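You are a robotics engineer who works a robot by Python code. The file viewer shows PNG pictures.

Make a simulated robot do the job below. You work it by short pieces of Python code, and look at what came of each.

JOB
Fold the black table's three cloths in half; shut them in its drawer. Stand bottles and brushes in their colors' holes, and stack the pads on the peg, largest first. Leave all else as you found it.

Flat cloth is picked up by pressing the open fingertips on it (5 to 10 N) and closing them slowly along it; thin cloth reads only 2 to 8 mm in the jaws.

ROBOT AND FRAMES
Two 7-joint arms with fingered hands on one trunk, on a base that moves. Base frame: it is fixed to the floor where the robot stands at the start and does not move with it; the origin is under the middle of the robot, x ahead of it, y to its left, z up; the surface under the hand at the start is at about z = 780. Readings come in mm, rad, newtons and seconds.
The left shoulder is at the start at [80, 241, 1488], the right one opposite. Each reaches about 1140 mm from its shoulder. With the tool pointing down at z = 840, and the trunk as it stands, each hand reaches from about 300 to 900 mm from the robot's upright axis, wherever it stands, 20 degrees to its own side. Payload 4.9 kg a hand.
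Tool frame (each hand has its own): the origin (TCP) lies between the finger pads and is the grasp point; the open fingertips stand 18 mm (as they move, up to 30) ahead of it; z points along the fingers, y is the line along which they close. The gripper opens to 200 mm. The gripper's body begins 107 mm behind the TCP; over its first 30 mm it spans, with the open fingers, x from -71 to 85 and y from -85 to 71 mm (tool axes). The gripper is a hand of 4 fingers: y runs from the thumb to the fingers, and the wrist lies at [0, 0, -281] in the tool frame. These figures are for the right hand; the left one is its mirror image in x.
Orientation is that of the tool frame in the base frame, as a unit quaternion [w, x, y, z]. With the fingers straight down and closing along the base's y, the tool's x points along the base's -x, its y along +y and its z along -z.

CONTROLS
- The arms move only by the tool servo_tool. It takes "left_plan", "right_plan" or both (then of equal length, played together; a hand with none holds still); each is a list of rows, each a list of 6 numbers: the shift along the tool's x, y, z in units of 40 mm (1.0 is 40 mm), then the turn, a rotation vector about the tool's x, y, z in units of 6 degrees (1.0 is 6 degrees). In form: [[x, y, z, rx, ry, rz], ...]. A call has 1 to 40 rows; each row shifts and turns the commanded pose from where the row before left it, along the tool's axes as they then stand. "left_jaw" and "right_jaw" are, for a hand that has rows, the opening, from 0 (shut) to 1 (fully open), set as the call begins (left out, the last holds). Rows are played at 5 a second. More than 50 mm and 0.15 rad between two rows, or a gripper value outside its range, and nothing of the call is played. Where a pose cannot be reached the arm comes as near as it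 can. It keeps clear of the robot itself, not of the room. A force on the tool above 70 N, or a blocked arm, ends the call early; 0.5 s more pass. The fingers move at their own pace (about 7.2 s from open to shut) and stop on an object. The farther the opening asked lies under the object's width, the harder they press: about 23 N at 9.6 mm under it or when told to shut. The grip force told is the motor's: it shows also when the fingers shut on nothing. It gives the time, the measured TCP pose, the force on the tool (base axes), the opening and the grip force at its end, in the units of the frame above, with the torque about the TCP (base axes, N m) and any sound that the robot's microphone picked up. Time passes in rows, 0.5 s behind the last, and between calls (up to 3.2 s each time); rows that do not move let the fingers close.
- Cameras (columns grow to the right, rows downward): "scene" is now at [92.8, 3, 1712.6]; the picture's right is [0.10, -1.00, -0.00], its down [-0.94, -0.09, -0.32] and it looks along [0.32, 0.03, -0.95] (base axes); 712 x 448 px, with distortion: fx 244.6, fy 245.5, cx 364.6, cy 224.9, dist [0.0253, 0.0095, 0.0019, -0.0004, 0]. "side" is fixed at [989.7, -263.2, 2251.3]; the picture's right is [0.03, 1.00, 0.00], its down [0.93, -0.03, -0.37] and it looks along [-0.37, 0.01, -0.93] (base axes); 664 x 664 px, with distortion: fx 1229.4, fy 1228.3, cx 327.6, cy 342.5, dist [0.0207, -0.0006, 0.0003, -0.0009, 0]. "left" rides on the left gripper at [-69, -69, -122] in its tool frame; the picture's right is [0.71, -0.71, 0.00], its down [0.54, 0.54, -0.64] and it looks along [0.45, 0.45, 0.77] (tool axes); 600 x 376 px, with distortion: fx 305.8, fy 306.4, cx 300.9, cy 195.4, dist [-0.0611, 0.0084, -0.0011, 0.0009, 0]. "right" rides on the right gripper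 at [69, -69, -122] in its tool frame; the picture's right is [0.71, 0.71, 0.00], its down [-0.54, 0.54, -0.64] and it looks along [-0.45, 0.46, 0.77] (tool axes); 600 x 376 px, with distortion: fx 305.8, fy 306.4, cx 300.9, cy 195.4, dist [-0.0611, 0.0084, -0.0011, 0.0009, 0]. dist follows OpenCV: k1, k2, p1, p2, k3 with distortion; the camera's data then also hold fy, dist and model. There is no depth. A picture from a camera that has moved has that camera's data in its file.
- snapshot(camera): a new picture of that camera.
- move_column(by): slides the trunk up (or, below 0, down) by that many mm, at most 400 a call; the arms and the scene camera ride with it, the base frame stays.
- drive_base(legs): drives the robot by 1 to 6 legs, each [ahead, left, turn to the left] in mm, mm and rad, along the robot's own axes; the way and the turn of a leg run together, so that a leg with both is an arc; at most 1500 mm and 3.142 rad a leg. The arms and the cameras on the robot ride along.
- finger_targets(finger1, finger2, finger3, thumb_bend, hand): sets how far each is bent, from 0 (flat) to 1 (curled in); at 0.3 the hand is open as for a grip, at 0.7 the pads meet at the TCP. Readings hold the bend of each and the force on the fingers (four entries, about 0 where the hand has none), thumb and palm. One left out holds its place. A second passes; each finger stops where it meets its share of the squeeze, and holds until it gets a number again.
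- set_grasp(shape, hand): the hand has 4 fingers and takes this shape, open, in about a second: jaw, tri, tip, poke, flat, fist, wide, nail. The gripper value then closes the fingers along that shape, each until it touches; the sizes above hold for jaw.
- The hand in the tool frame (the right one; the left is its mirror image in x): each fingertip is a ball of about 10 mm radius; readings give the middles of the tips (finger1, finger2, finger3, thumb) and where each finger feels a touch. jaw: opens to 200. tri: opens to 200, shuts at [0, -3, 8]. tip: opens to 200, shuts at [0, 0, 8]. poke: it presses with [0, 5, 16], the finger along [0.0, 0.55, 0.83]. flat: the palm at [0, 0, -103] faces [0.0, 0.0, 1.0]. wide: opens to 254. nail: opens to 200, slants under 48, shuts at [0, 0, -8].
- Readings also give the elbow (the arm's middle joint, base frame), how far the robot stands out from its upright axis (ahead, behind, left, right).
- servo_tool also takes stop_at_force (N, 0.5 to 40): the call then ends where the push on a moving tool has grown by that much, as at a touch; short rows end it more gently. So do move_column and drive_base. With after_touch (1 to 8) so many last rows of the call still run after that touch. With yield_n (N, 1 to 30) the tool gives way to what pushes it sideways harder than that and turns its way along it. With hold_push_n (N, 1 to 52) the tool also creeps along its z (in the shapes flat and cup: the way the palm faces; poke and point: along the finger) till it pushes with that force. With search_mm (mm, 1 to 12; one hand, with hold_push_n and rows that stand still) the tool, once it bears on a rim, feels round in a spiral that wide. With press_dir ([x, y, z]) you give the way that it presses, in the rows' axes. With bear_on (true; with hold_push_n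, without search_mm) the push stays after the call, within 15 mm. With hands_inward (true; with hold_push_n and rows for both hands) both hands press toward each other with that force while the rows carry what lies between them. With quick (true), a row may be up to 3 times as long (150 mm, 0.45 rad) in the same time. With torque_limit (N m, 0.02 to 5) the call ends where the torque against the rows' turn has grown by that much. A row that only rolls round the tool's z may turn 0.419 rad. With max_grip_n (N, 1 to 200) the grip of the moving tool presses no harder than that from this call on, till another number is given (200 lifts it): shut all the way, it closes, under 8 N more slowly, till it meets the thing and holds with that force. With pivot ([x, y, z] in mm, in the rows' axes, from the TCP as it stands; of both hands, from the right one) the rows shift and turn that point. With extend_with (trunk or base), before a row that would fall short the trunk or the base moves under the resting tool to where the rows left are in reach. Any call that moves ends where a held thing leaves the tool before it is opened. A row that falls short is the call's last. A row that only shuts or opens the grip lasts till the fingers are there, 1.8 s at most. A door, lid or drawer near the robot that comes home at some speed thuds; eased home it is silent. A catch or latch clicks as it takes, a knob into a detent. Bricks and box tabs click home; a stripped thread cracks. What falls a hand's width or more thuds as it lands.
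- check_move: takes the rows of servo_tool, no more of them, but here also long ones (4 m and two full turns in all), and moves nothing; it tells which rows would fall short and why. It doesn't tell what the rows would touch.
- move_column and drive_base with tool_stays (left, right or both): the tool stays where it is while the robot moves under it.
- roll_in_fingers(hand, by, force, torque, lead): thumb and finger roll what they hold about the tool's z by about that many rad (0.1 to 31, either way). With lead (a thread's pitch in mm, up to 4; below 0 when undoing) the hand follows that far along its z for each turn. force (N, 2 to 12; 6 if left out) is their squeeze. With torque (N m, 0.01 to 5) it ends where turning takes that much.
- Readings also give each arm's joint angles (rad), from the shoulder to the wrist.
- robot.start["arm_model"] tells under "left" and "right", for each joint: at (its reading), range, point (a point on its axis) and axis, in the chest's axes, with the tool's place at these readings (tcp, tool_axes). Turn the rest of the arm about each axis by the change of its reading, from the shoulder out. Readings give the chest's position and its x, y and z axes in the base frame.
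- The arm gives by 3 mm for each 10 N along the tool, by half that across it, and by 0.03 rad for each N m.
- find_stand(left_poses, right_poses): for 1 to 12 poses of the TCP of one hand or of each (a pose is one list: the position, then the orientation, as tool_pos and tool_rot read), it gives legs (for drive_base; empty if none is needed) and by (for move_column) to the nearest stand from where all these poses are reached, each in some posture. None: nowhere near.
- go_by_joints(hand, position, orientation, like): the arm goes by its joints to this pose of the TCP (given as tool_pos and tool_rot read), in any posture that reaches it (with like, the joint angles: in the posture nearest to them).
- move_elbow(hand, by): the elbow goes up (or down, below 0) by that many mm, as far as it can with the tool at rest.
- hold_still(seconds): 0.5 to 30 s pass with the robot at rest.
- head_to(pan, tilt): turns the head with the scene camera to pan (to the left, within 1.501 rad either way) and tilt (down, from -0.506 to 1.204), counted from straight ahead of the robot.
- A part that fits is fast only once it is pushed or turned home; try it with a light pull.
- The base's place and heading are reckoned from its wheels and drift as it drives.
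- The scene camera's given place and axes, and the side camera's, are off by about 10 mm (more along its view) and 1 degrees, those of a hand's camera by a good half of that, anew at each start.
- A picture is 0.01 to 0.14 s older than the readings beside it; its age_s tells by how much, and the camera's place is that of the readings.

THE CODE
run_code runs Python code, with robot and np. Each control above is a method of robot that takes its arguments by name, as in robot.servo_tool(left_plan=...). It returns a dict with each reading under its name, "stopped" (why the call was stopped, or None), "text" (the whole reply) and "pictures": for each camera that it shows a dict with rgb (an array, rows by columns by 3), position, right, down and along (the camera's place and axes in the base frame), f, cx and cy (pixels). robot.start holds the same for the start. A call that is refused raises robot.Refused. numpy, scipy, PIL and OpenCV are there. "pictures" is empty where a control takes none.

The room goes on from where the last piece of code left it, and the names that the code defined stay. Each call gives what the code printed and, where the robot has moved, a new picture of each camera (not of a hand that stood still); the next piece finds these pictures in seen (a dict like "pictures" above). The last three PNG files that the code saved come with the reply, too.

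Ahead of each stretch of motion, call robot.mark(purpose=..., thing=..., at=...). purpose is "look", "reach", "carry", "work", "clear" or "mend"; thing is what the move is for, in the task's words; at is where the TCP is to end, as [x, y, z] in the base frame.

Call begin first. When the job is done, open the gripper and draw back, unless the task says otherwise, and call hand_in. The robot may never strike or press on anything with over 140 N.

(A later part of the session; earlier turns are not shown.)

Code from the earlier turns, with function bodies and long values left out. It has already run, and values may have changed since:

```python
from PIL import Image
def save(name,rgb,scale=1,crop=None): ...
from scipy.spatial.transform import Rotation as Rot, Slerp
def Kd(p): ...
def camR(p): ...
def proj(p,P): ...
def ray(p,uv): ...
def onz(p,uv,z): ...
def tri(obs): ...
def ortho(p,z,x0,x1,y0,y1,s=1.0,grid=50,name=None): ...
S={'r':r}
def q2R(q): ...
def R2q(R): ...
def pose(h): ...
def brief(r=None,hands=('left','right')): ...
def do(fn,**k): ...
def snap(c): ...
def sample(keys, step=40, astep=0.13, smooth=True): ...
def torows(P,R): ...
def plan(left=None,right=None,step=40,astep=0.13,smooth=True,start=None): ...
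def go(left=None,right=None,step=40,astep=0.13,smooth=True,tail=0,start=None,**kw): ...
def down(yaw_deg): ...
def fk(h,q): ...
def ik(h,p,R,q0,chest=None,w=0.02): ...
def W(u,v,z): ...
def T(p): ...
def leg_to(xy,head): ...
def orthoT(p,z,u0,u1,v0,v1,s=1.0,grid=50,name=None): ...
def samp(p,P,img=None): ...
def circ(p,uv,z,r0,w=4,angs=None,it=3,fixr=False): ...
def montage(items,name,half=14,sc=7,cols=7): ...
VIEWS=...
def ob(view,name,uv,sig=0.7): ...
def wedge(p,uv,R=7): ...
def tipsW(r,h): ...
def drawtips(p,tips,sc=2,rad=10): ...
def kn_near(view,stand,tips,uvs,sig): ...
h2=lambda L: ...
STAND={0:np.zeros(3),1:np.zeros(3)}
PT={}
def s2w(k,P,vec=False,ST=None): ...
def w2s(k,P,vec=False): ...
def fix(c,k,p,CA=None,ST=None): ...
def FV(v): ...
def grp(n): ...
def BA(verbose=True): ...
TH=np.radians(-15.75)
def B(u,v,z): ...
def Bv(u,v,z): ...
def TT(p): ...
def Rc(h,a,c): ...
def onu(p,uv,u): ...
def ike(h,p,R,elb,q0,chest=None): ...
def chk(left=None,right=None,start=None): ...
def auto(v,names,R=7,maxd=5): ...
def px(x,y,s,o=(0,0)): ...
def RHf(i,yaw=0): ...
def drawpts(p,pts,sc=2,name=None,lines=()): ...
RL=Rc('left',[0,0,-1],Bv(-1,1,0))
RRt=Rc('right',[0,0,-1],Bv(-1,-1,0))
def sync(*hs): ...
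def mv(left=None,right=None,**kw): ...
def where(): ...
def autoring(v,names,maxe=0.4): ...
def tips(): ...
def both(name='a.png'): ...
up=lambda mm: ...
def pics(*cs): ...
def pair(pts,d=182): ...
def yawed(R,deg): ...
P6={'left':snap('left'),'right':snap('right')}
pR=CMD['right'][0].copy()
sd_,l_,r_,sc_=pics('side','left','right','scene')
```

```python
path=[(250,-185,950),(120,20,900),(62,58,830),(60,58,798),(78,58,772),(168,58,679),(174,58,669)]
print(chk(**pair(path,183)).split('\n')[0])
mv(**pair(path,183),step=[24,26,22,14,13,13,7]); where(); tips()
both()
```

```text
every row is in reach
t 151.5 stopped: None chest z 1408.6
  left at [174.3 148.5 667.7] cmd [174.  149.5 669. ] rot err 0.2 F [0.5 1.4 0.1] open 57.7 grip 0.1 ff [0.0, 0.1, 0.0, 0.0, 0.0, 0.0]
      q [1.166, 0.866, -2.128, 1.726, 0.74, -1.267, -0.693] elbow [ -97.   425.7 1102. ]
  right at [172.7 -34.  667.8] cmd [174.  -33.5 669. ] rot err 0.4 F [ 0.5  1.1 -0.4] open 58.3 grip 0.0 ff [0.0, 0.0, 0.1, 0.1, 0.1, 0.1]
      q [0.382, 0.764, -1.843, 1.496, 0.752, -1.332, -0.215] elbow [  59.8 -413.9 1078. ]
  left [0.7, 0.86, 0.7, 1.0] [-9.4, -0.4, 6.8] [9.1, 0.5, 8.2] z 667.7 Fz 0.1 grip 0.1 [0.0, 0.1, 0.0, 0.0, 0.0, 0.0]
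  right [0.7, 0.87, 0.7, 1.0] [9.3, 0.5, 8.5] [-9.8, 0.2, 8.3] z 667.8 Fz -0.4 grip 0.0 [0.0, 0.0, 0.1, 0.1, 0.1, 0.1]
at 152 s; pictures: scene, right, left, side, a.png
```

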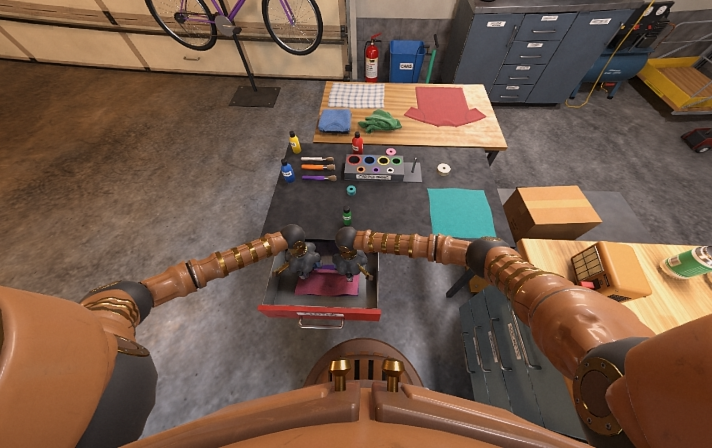

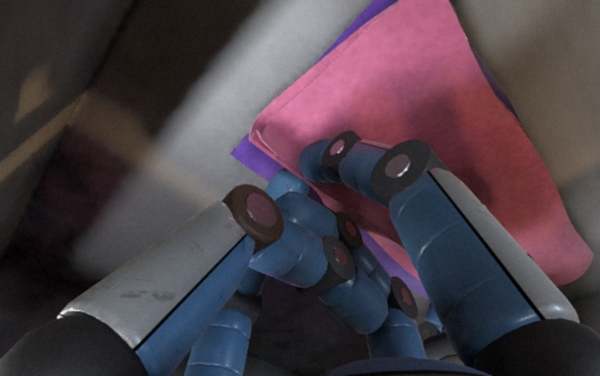

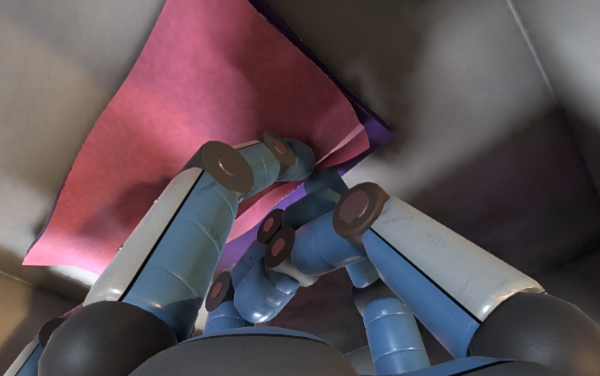

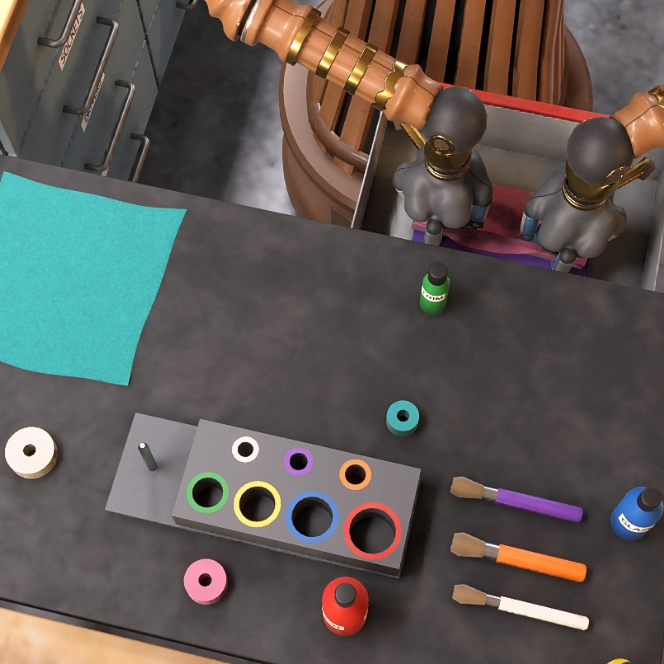

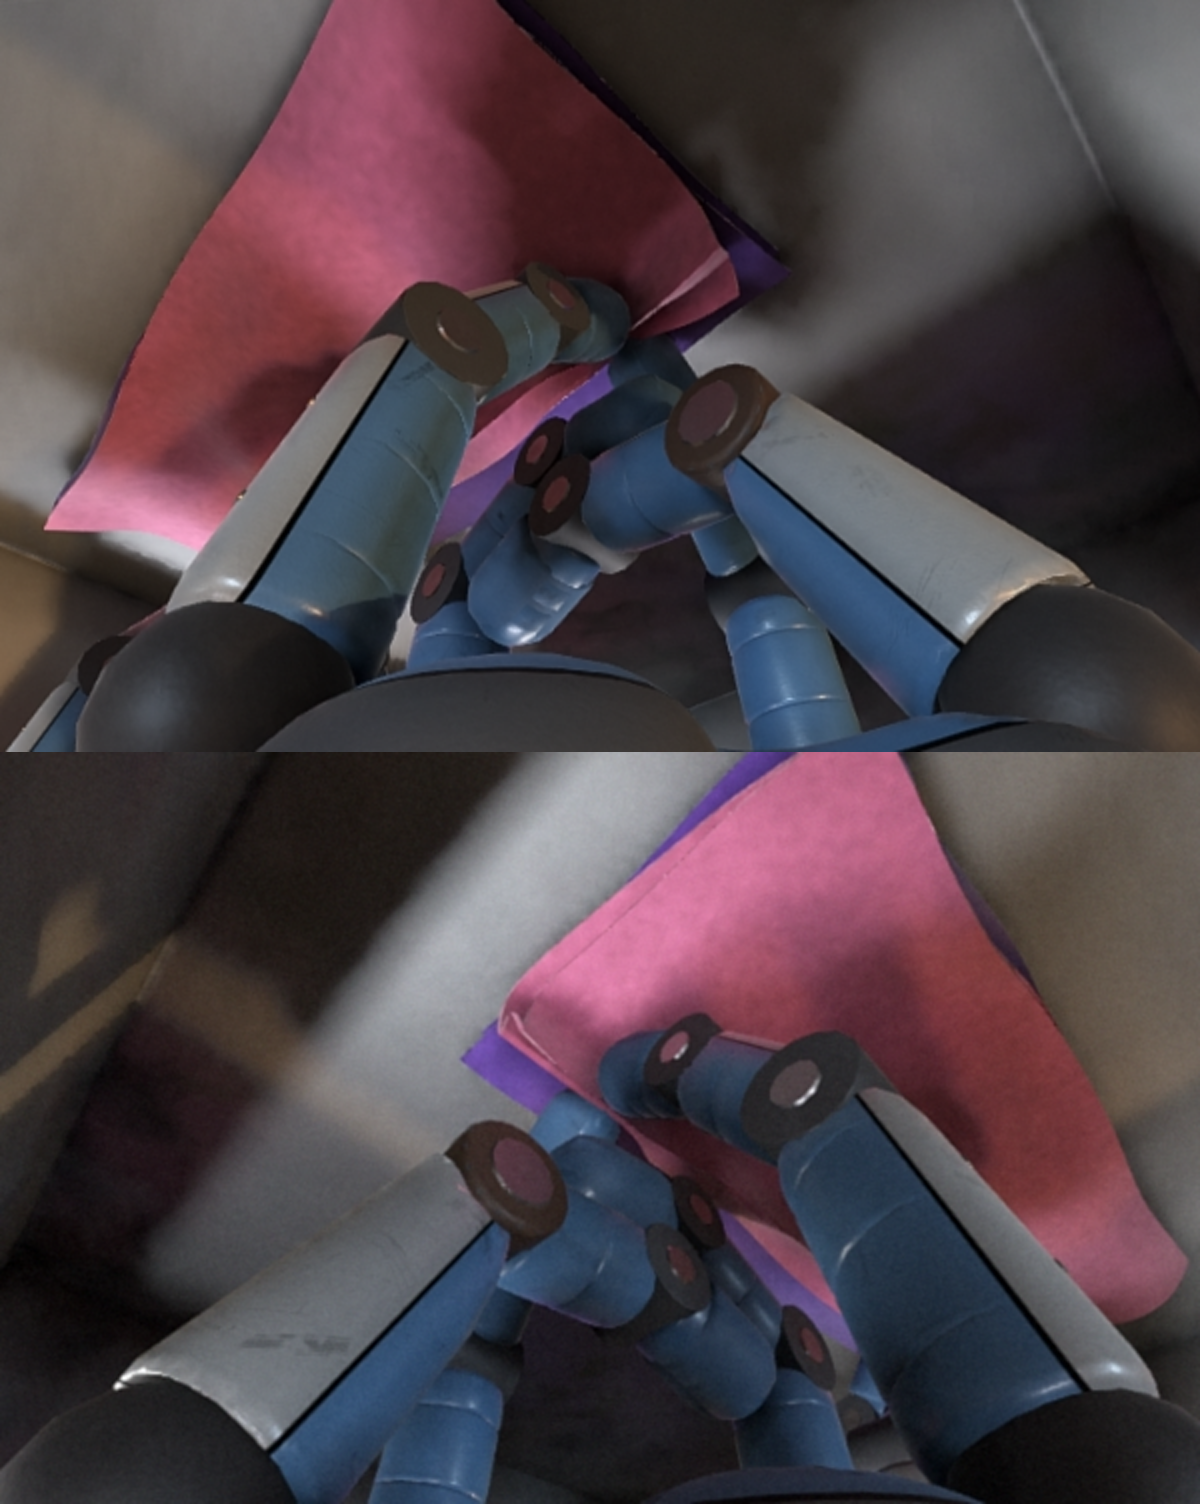

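```python
robot.mark(purpose="clear",thing="pink cloth",at=B(150,149,800).tolist())
do('finger_targets',hand='left',finger1=0.69,finger3=0.635)
do('finger_targets',hand='right',finger1=0.69,finger3=0.635); tips()
mv(**pair([(180,58,669),(172,58,700),(145,58,800)],183),step=[6,12,28]); where()
both()
```

```text
left [0.69, 0.87, 0.63, 1.0] [-11.8, -0.2, 7.9] [26.3, -0.6, 9.3] z 667.7 Fz -0.1 grip 0.1 [0.0, 0.0, 0.0, 0.0, 0.0, 0.0]
  right [0.69, 0.87, 0.63, 1.0] [11.6, -0.5, 8.4] [-26.7, 0.2, 8.1] z 667.8 Fz -0.5 grip 0.0 [0.0, 0.0, 0.1, 0.0, 0.0, 0.0]
t 156.5 stopped: None chest z 1408.9
  left at [145.2 149.4 798.2] cmd [145.  149.5 800. ] rot err 0.2 F [ 0.3  0.5 -1.1] open 59.4 grip 0.1 ff [0.1, 0.0, 0.0, 0.0, 0.0, 0.1]
      q [1.248, 0.99, -2.075, 2.072, 0.822, -1.477, -0.583] elbow [-109.8  471.9 1147. ]
  right at [144.5 -34.1 799. ] cmd [145.  -33.5 800. ] rot err 0.4 F [ 0.7 -0.3  1.2] open 59.2 grip 0.1 ff [0.0, 0.0, 0.0, 0.0, 0.0, 0.0]
      q [0.449, 0.857, -1.806, 1.836, 0.82, -1.574, -0.073] elbow [  82.9 -444.8 1109. ]
at 157 s; pictures: scene, right, left, side, a.png
```

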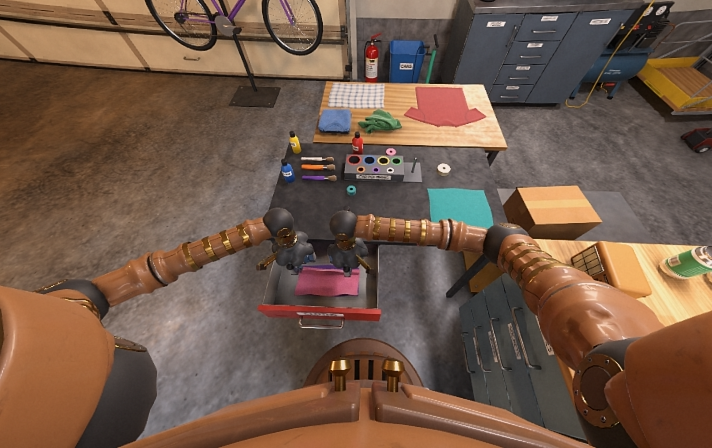

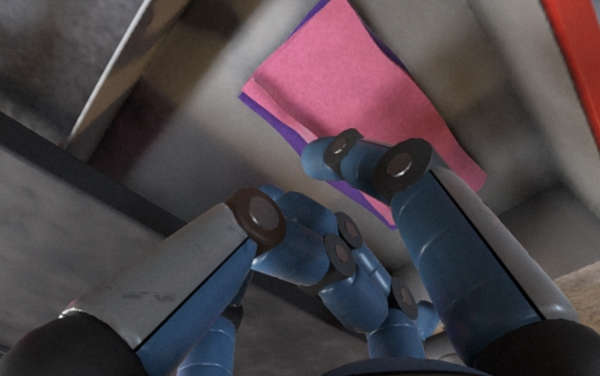

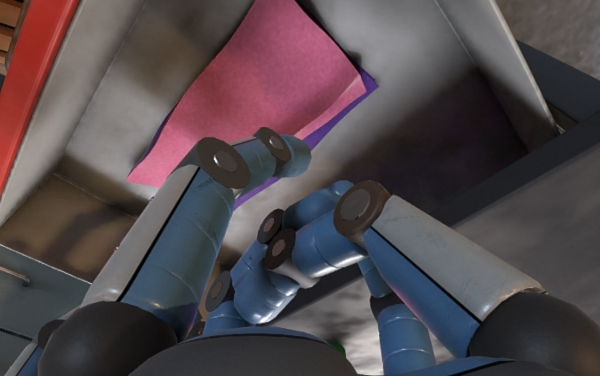

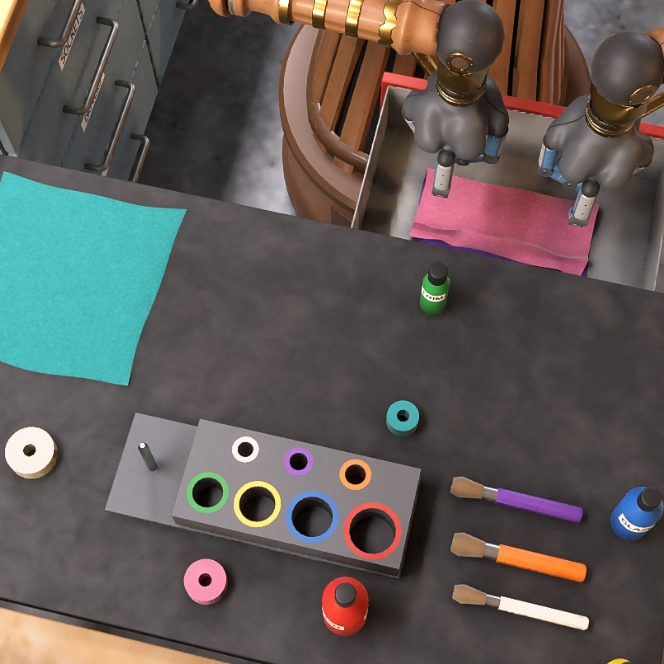

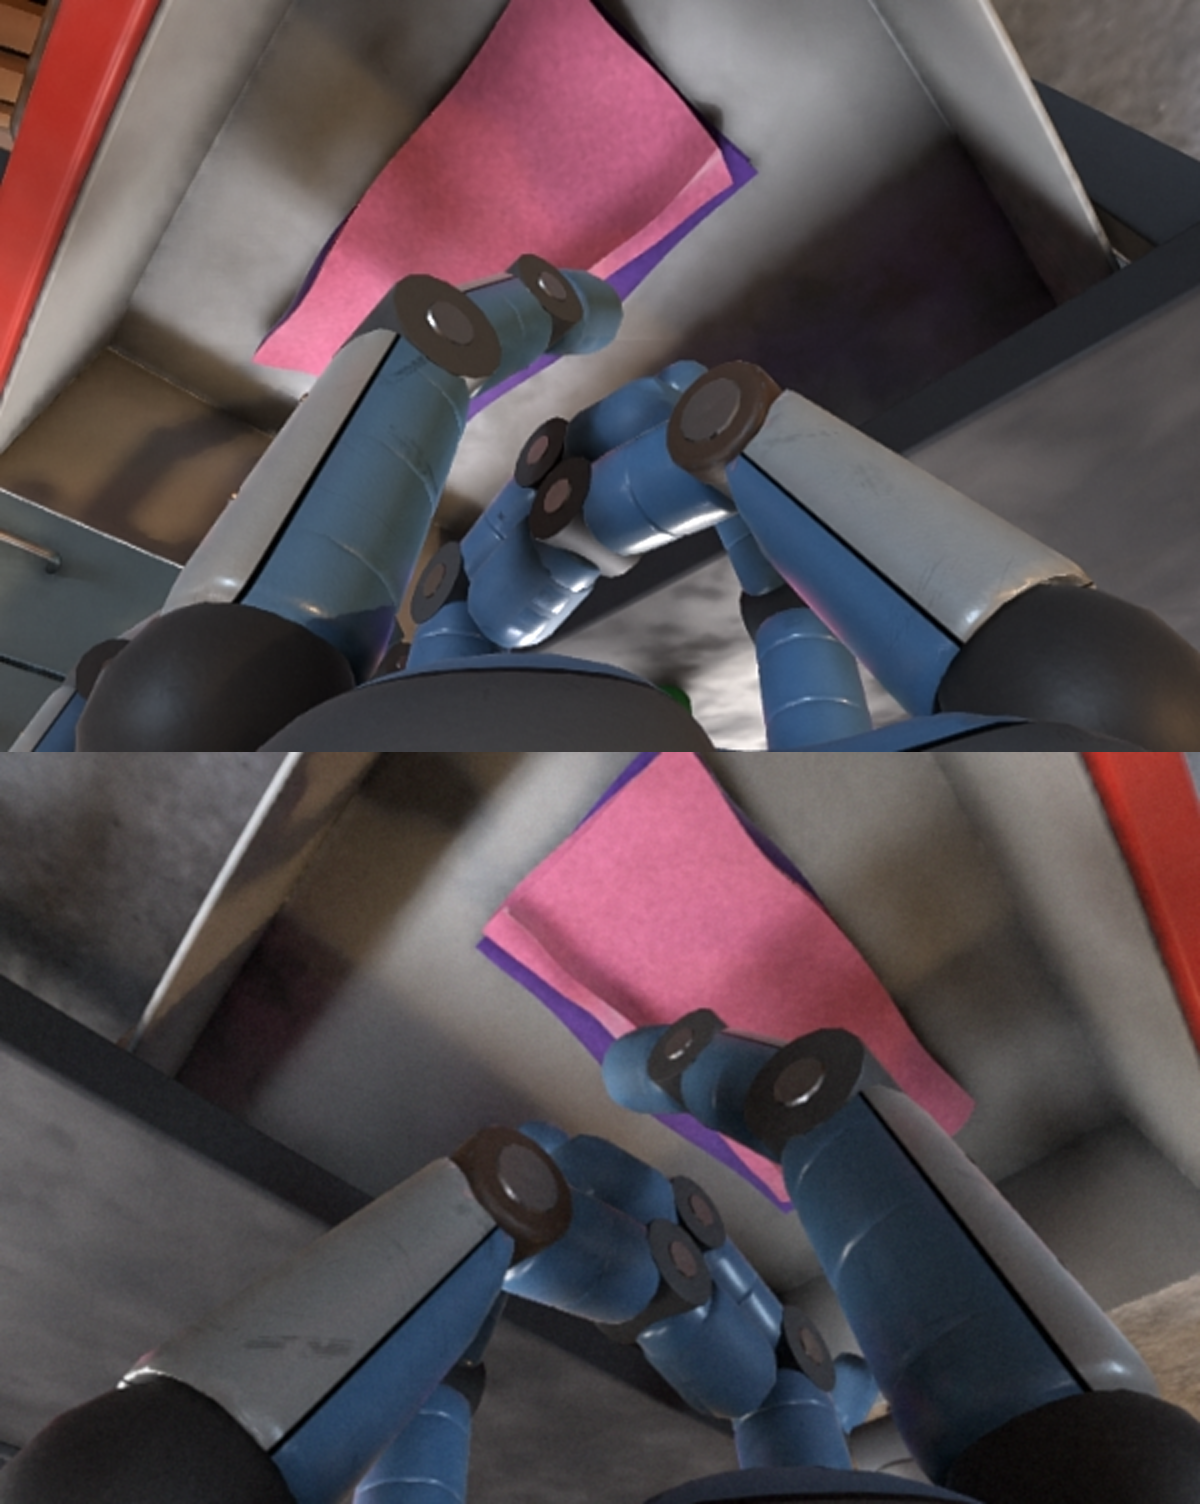

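```python
base0=list(S['r']['robot x, y, heading'])
head1=TH-STAND[1][2]/1000+np.radians(-18); xy1=B(-281,-107,0)
def before(p,R):
    d=Rot.from_euler('z',base0[2]-head1)
    return d.apply(np.array(p)-xy1)+[base0[0],base0[1],0], d*R
tl,tr=before(B(420,-407,940),RL),before(B(420,-588,940),RRt)
print(TT(tl[0]),TT(tr[0]))
wl=[(B(200,90,935),RL),tl]; wr=[(B(215,-92,935),RRt),tr]
print(chk(left=wl+[(tl[0]-[0,0,143],None)],right=wr+[(tr[0]-[0,0,143],None)]).split('\n')[0])
b_=onz(FV('sc1'),(562.5,305),920)[0]; D=ray(FV('sc1'),(590.5,310.5))[0]; c_=FV('sc1')['position']
t=((b_-c_)[:2]@D[:2])/(D[:2]@D[:2]); print('welder',T(b_),T(c_+D*t))
robot.mark(purpose="reach",thing="teal cloth",at=B(420,-407,800).tolist())
do('finger_targets',hand='left',finger1=0.59,finger3=0.59)
do('finger_targets',hand='right',finger1=0.59,finger3=0.59)
mv(left=wl,right=wr,step=[35,40]); where()
lg=leg_to(xy1,head1); print(lg)
do('drive_base',legs=[lg]); sync(); where(); print(S['r']['robot x, y, heading'])
```

```text
[ 439.5 -153.3  940. ] [ 500.4 -323.7  940. ]
every row is in reach
welder [  20.1 -733.7  920. ] [ -13.1 -744.3  997.6]
t 163.4 stopped: None chest z 1409.6
  left at [ 439.5 -153.6  938. ] cmd [ 439.5 -153.3  940. ] rot err 0.2 F [1.2 0.4 0. ] open 67.3 grip 0.1 ff [0.0, 0.0, 0.0, 0.1, 0.1, 0.0]
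      q [0.133, 1.14, -1.339, 1.168, 1.077, -1.593, -0.279] elbow [ 161.4  161.9 1231. ]
  right at [ 500.  -323.1  938.7] cmd [ 500.4 -323.7  940. ] rot err 0.3 F [-1.5 -1.   1.7] open 67.0 grip 0.1 ff [0.0, 0.0, 0.0, 0.0, 0.1, 0.0]
      q [0.593, 1.239, -1.518, 1.213, 1.236, -1.503, -1.269] elbow [ 141.9 -538.5 1266. ]
[40.38281452324078, 5.469610694328893, -0.3432132152466041]
t 165.5 stopped: None chest z 1409.6
  left at [ 419.1 -411.6  938.4] cmd [ 419.1 -411.6  938.4] rot err 0.0 F [0.7 0.2 0.3] open 67.3 grip 0.1 ff [0.1, 0.1, 0.0, 0.0, 0.1, 0.1]
      q [0.134, 1.138, -1.337, 1.168, 1.08, -1.595, -0.283] elbow [ 264.3  -19.3 1231. ]
  right at [ 418.3 -591.8  938.5] cmd [ 418.3 -591.8  938.5] rot err 0.0 F [-0.6 -0.3  0.9] open 67.0 grip 0.0 ff [0.0, 0.0, 0.0, 0.0, 0.0, 0.1]
      q [0.593, 1.237, -1.518, 1.213, 1.237, -1.503, -1.269] elbow [   8.5 -671.8 1266. ]
[-302.1, -28.1, -0.592]
at 165 s; pictures: scene, right, left, side
```

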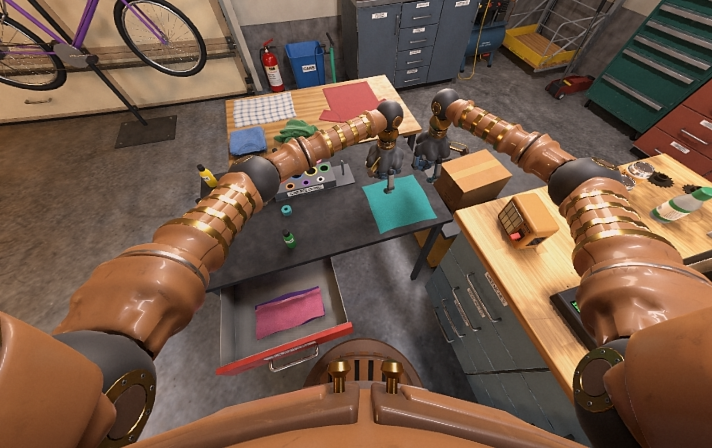

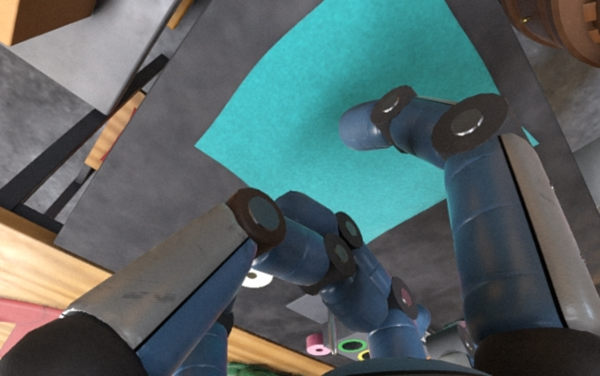

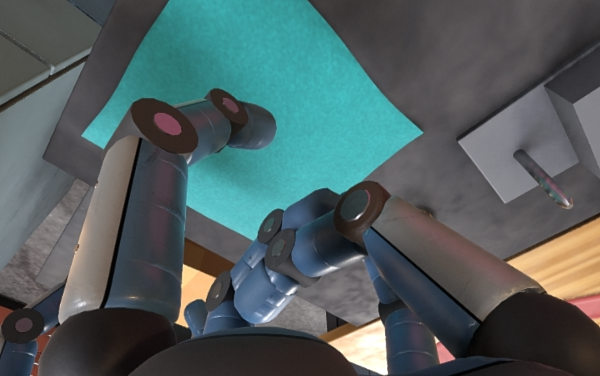

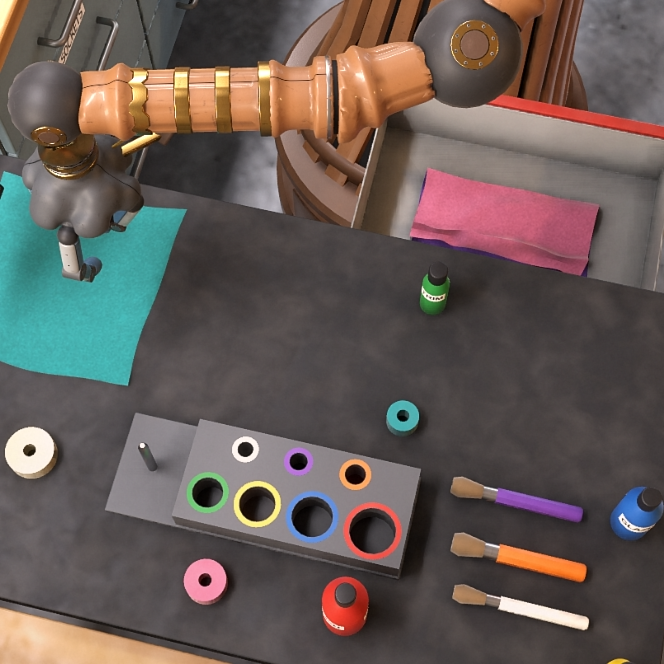

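```python
P7={c:snap(c) for c in ('left','right','scene')}
STAND[2]=STAND[1].copy(); K=2
VIEWS['l7']=('left',2,P7['left']); VIEWS['r7']=('right',2,P7['right']); VIEWS['sc7']=('scene',2,P7['scene'])
VIEWS['l6']=('left',1,P6['left']); VIEWS['r6']=('right',1,P6['right'])
auto('l6',['pi_fl','pi_nr','te_nl'],7,4); auto('r6',['pi_fr','pi_nl','te_fl','pl_nr'],7,4)
autoring('r6',['purple','orange']); autoring('l6',['red'])
for v,n,uv in [('l7','te_fl',(424,132)),('l7','te_nr',(81,135)),('l7','pl_nr',(458,140)),('r7','te_fr',(194,146)),('r7','te_nl',(539,146)),('sc7','te_fl',(362,187)),('sc7','te_nl',(381,233)),('sc7','te_nr',(438,217)),('sc7','te_fr',(412.5,174))]:
    c=wedge(VIEWS[v][2],uv,5 if v.startswith('sc') else 6); print(v,n,c-uv)
    if np.linalg.norm(c-uv)<3: ob(v,n,c,0.45)
PT['te_fr']=W(547,-626,781.5)
BA()
for n in ('te_nl','te_nr','te_fl','te_fr'): print(n,T(PT[n]))
where()
a_=orthoT(FV('r7'),781.5,250,600,-680,-330,2); b_=orthoT(FV('l7'),781.5,250,600,-680,-330,2)
Image.fromarray(np.hstack([b_,a_])).save('a.png')
orthoT(FV('sc7'),650,-30,400,-180,320,2,name='b.png');
```

```text
l6 pi_fl [445.1 177.8] [444.9 179.7]
l6 pi_nr [ 31.3 184. ] [ 31.3 185.4]
l6 te_nl [ 22.7 223.4] [ 22.6 224.3]
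r6 pi_fr [167.8 190.5] [168.3 191. ]
r6 pi_nl [591.5 183.9] [592.3 184. ]
r6 te_fl [102.1 159. ] [102.4 159.8]
r6 pl_nr [110.7 199.1] [110.6 199.2]
r6 purple [282.6 338.3] [282.5 338.3] 10.5 0.36
r6 orange [327.1 355.2] [326.8 355.4] 12.1 0.28
l6 red [561.4 261.4] [560.9 263.2] 27.2 0.23
l7 te_fl [-0.8  0.4]
l7 te_nr [-0.5  0.5]
l7 pl_nr [-1.   1.3]
r7 te_fr [-0.3 -0.5]
r7 te_nl [-0.3 -2.7]
sc7 te_fl [-0.8 -0.7]
sc7 te_nl [-1.   0.7]
sc7 te_nr [-1.   0.4]
sc7 te_fr [ 0.  -0.2]
sc1 rms 0.31 []
sc2 rms 0.22 []
r6 rms 0.11 []
sc0 rms 0.24 []
l2 rms 0.36 []
r7 rms 0.06 []
r0 rms 0.10 []
l7 rms 0.09 []
l0 rms 0.21 []
l6 rms 0.13 []
l5 rms 0.12 []
side1 rms 0.15 []
side1 known rms 1.18
l1 rms 0.93 []
l1 known rms 2.66
sc7 rms 0.15 []
r1 rms 0.36 []
r1 known rms 1.19
r5 rms 0.14 []
{'scene': array([ 0.2,  2.5, -6.2,  4.6,  2.9, 10.8]), 'side': array([  7.8, -13.7,   1. ,  -3.4,   5.4, -10. ]), 'left': array([-3.6,  2.9, -7.9,  7.6,  2.2, -7.3]), 'right': array([-0.4,  0.8, -1.9,  3.9,  2.4, -3.8])}
{0: array([0., 0., 0.]), 1: array([ 1.5, -0.9, -5.8]), 2: array([ 1. , -2.7, -6.2])}
{'cloth': np.float64(781.9110902979684), 'ring': np.float64(830.6416133919302)}
te_nl [ 284.9 -364.   782. ]
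te_nr [ 286.2 -625.   782. ]
te_fl [ 548.2 -366.5  784. ]
te_fr [ 549.4 -626.1  781.9]
t 165.5 stopped: None chest z 1409.6
  left at [ 418.9 -413.6  938.4] cmd [ 418.9 -413.6  938.4] rot err 0.0 F [0.7 0.2 0.3] open 67.3 grip 0.1 ff [0.1, 0.1, 0.0, 0.0, 0.1, 0.1]
      q [0.134, 1.138, -1.337, 1.168, 1.08, -1.595, -0.283] elbow [ 264.2  -21.3 1231. ]
  right at [ 418.  -593.8  938.5] cmd [ 418.  -593.8  938.5] rot err 0.0 F [-0.6 -0.3  0.9] open 67.0 grip 0.0 ff [0.0, 0.0, 0.0, 0.0, 0.0, 0.1]
      q [0.593, 1.237, -1.518, 1.213, 1.237, -1.503, -1.269] elbow [   8.2 -673.7 1266. ]
at 165 s; pictures: a.png, b.png
```

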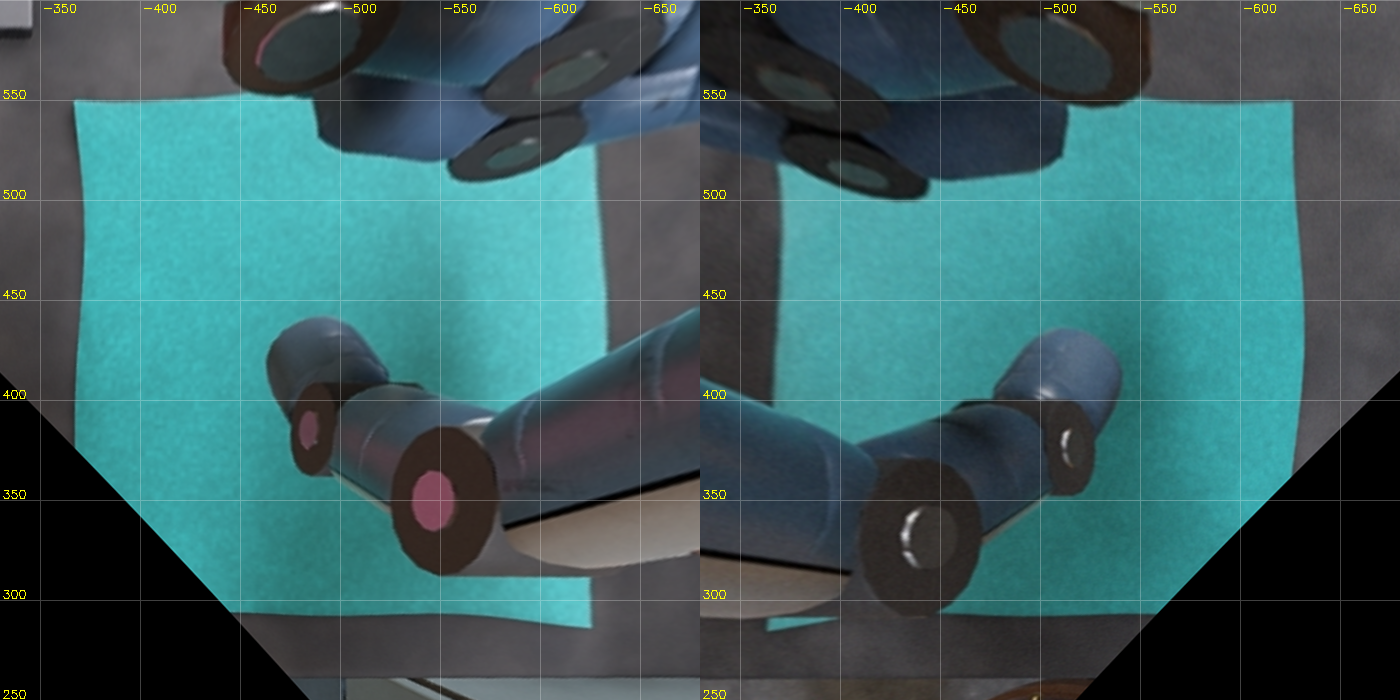

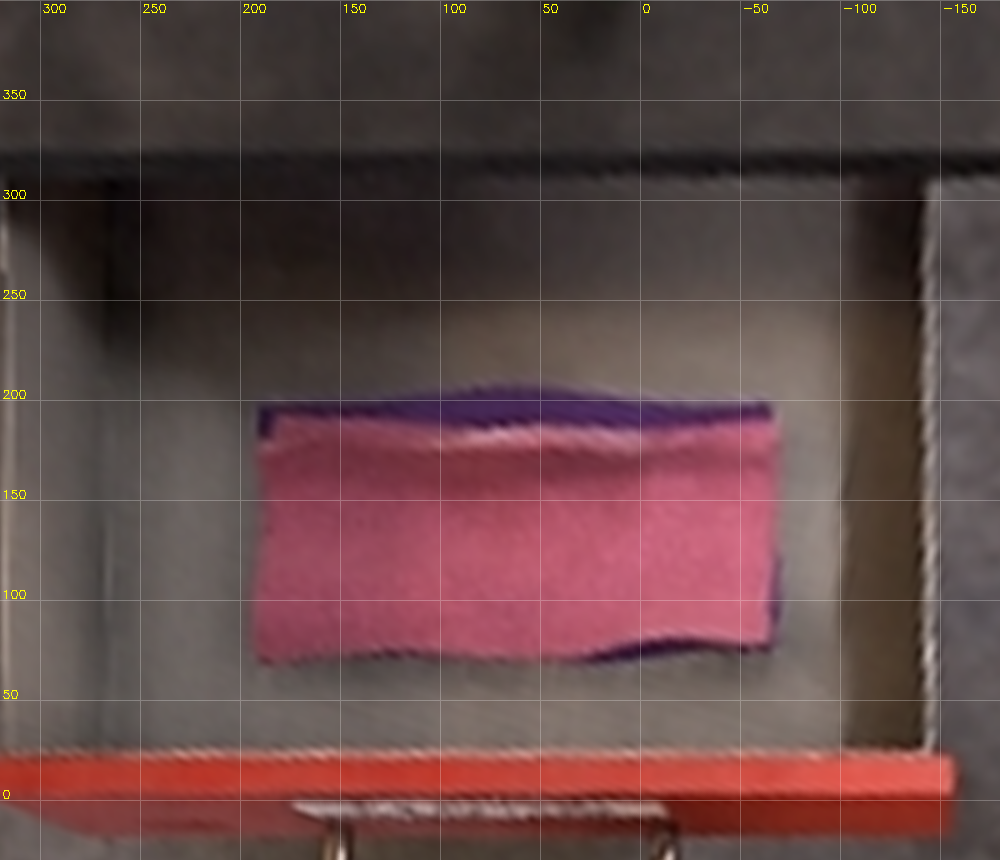

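```python
RL=Rc('left',[0,0,-1],Bv(-1,1,0)); RRt=Rc('right',[0,0,-1],Bv(-1,-1,0))
do('finger_targets',hand='left',finger1=0.63,finger3=0.63)
do('finger_targets',hand='right',finger1=0.63,finger3=0.63)
mv(**pair([(420.3,-499,840),(420.3,-499,803)],183),step=[28,13]); where()
r=do('servo_tool',left_plan=[[0]*6]*7,right_plan=[[0]*6]*7,hold_push_n=5); tips()
robot.mark(purpose="work",thing="teal cloth",at=B(420,-407,800).tolist())
do('finger_targets',hand='left',finger1=0.68,finger3=0.68); tips()
do('finger_targets',hand='right',finger1=0.68,finger3=0.68); tips()
both()
```

```text
t 170.9 stopped: None chest z 1409.8
  left at [ 420.8 -407.1  803.5] cmd [ 420.3 -407.5  803. ] rot err 0.3 F [1.3 0.8 0.6] open 63.2 grip 0.0 ff [0.0, 0.0, 0.1, 0.1, 0.0, 0.1]
      q [0.059, 1.025, -1.375, 0.927, 1.018, -1.388, -0.384] elbow [ 231.3  -44.9 1184. ]
  right at [ 420.  -590.7  803.5] cmd [ 420.3 -590.5  803. ] rot err 0.1 F [-2.2 -0.5  1.4] open 63.2 grip 0.0 ff [0.0, 0.0, 0.0, 0.1, 0.1, 0.0]
      q [0.503, 1.098, -1.557, 0.972, 1.159, -1.318, -1.372] elbow [  18.2 -627.4 1207. ]
  left [0.63, 0.87, 0.63, 1.0] [-27.0, -0.9, 8.3] [27.8, -0.5, 8.2] z 800.2 Fz 5.2 grip 0.0 [0.0, 0.1, 0.0, 0.0, 0.1, 0.1]
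  right [0.63, 0.87, 0.63, 1.0] [26.7, -0.3, 8.0] [-27.1, -0.4, 7.8] z 799.8 Fz 5.7 grip 0.1 [0.0, 0.0, 0.0, 0.0, 0.1, 0.0]
  left [0.64, 0.86, 0.68, 1.0] [-22.1, -1.2, 11.7] [14.3, 0.0, 7.1] z 802.5 Fz 10.6 grip 0.0 [0.0, 0.0, 0.0, 0.0, 0.1, 0.0]
  right [0.63, 0.87, 0.63, 1.0] [26.7, -0.3, 8.0] [-27.1, -0.4, 7.8] z 799.8 Fz 5.1 grip 0.2 [0.1, 0.1, 0.0, 0.0, 0.0, 0.0]
  left [0.64, 0.87, 0.68, 1.0] [-22.1, -1.2, 11.7] [14.3, 0.0, 7.1] z 802.4 Fz 10.0 grip 0.0 [0.0, 0.1, 0.0, 0.0, 0.1, 0.0]
  right [0.64, 0.86, 0.68, 1.0] [22.4, 0.2, 11.2] [-14.8, 0.3, 7.9] z 802.9 Fz 6.8 grip 0.1 [0.1, 0.0, 0.0, 0.0, 0.0, 0.1]
at 176 s; pictures: scene, right, left, side, a.png
```

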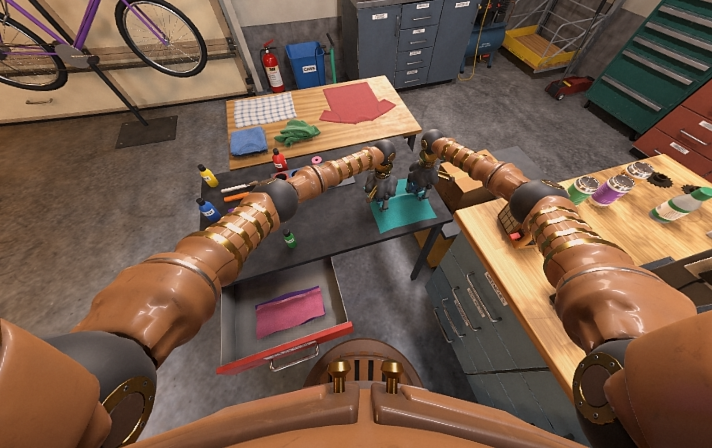

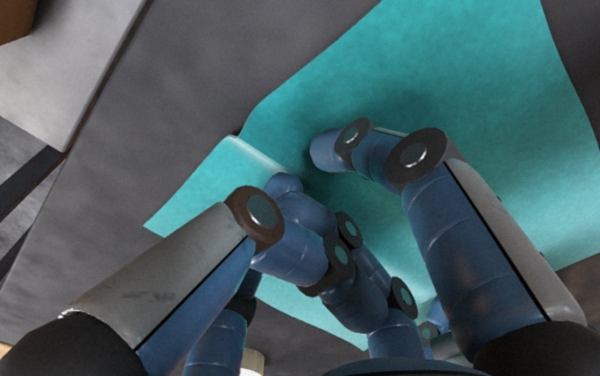

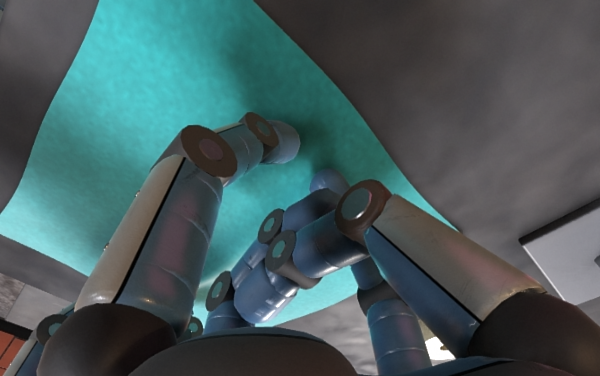

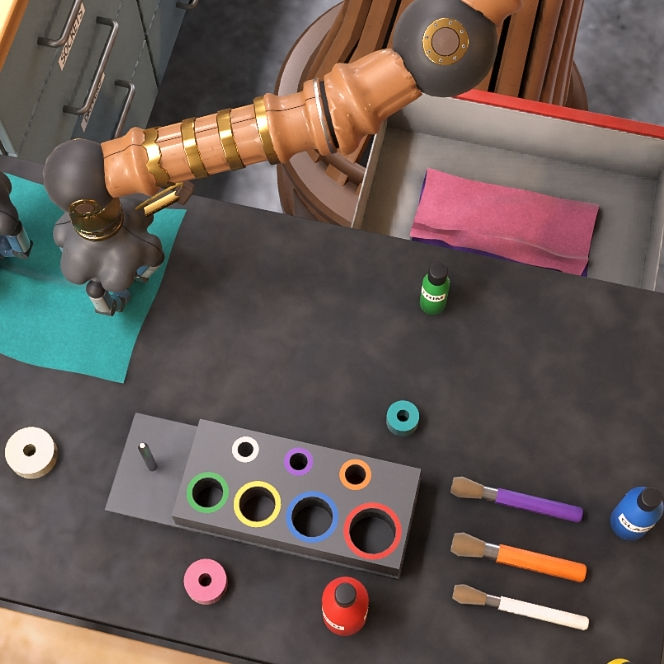

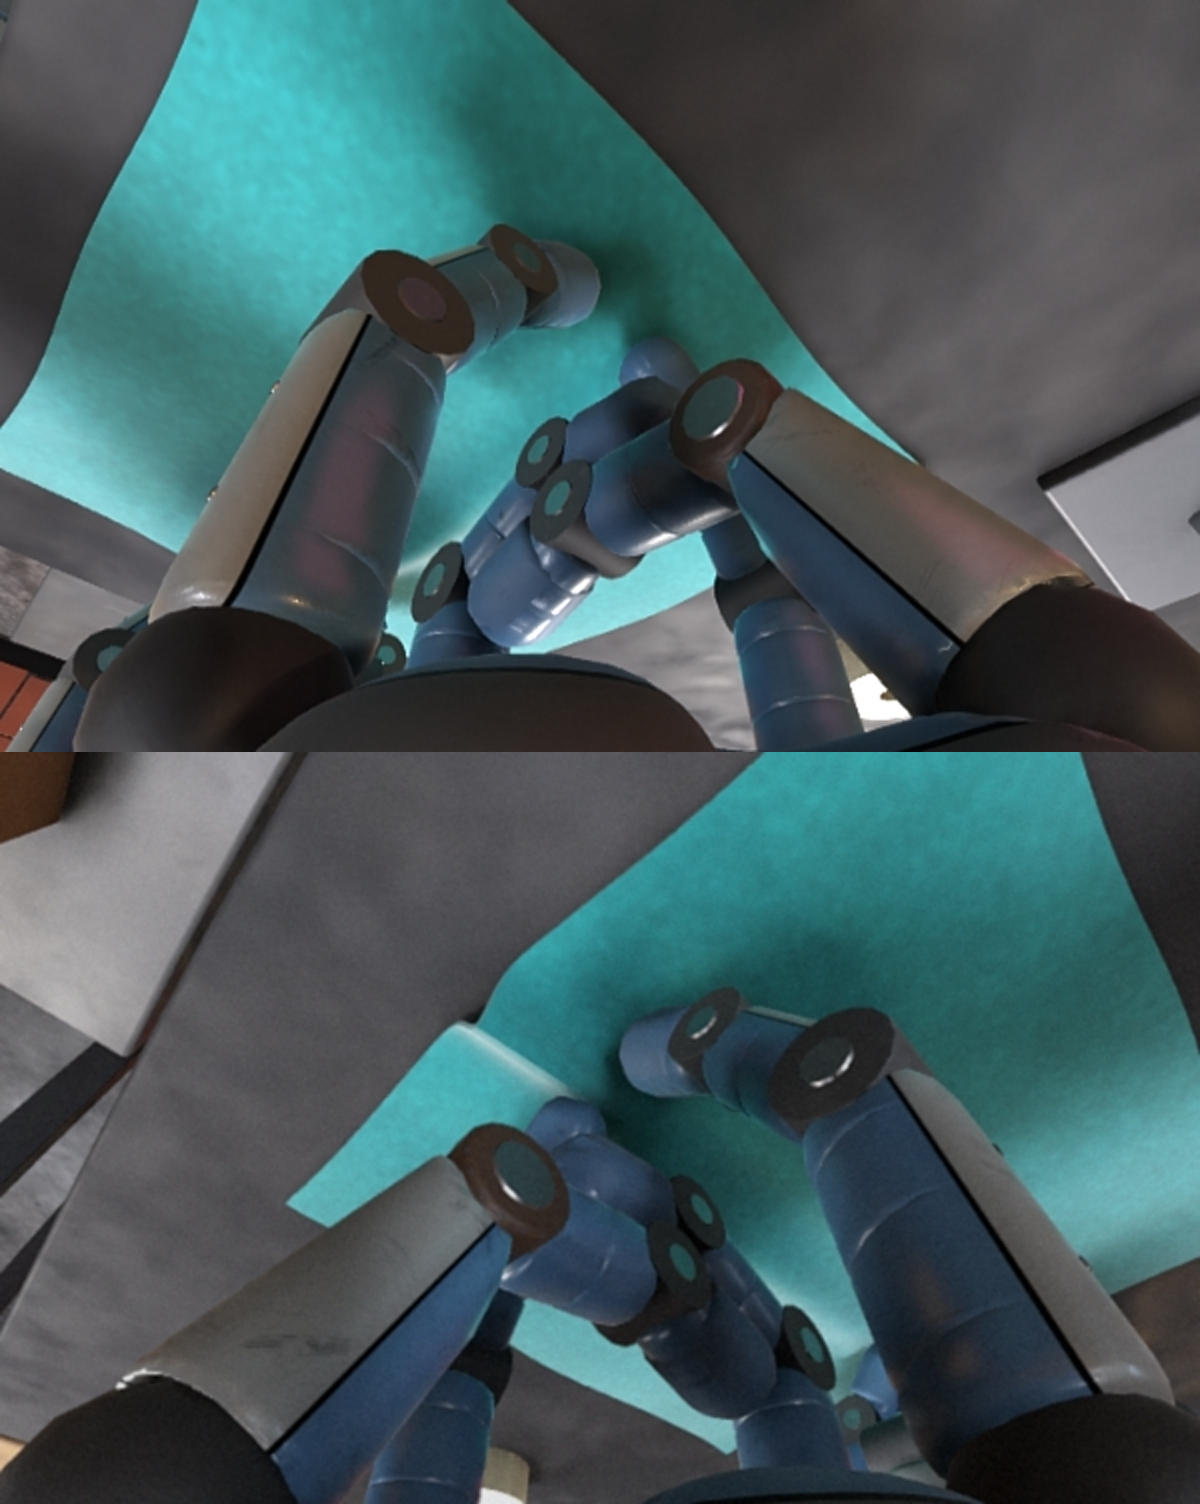

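```python
r_=pics('right')[0]
print([T(onz(r_,(230,136.5),z))[0] for z in (787,792,797)])
r=do('servo_tool',left_plan=[[0]*6]*6,right_plan=[[0]*6]*6,hold_push_n=3); tips(); where()
both()
```

```text
[array([ 432.4, -630.8,  787. ]), array([ 429.5, -631.9,  792. ]), array([ 426.6, -632.9,  797. ])]
  left [0.68, 0.87, 0.68, 1.0] [-15.0, -0.2, 7.6] [13.7, -0.3, 8.7] z 800.2 Fz 4.2 grip 0.0 [0.0, 0.0, 0.0, 0.0, 0.0, 0.0]
  right [0.68, 0.87, 0.68, 1.0] [13.1, 0.1, 7.7] [-14.8, 0.3, 7.9] z 800.3 Fz 3.0 grip 0.1 [0.1, 0.1, 0.0, 0.1, 0.0, 0.0]
t 177.3 stopped: None chest z 1409.9
  left at [ 421.1 -406.7  800.2] cmd [ 420.3 -407.5  803. ] rot err 0.2 F [2.5 0.6 4.2] open 60.0 grip 0.0 ff [0.0, 0.0, 0.0, 0.0, 0.0, 0.0]
      q [0.058, 1.019, -1.374, 0.92, 1.012, -1.382, -0.387] elbow [ 230.6  -46.1 1183. ]
  right at [ 420.6 -589.7  800.3] cmd [ 420.3 -590.5  803. ] rot err 0.0 F [ 0.1 -2.2  3. ] open 59.7 grip 0.1 ff [0.1, 0.1, 0.0, 0.1, 0.0, 0.0]
      q [0.497, 1.093, -1.553, 0.962, 1.157, -1.312, -1.377] elbow [  19.6 -624.9 1205. ]
at 177 s; pictures: scene, left, side, a.png
```

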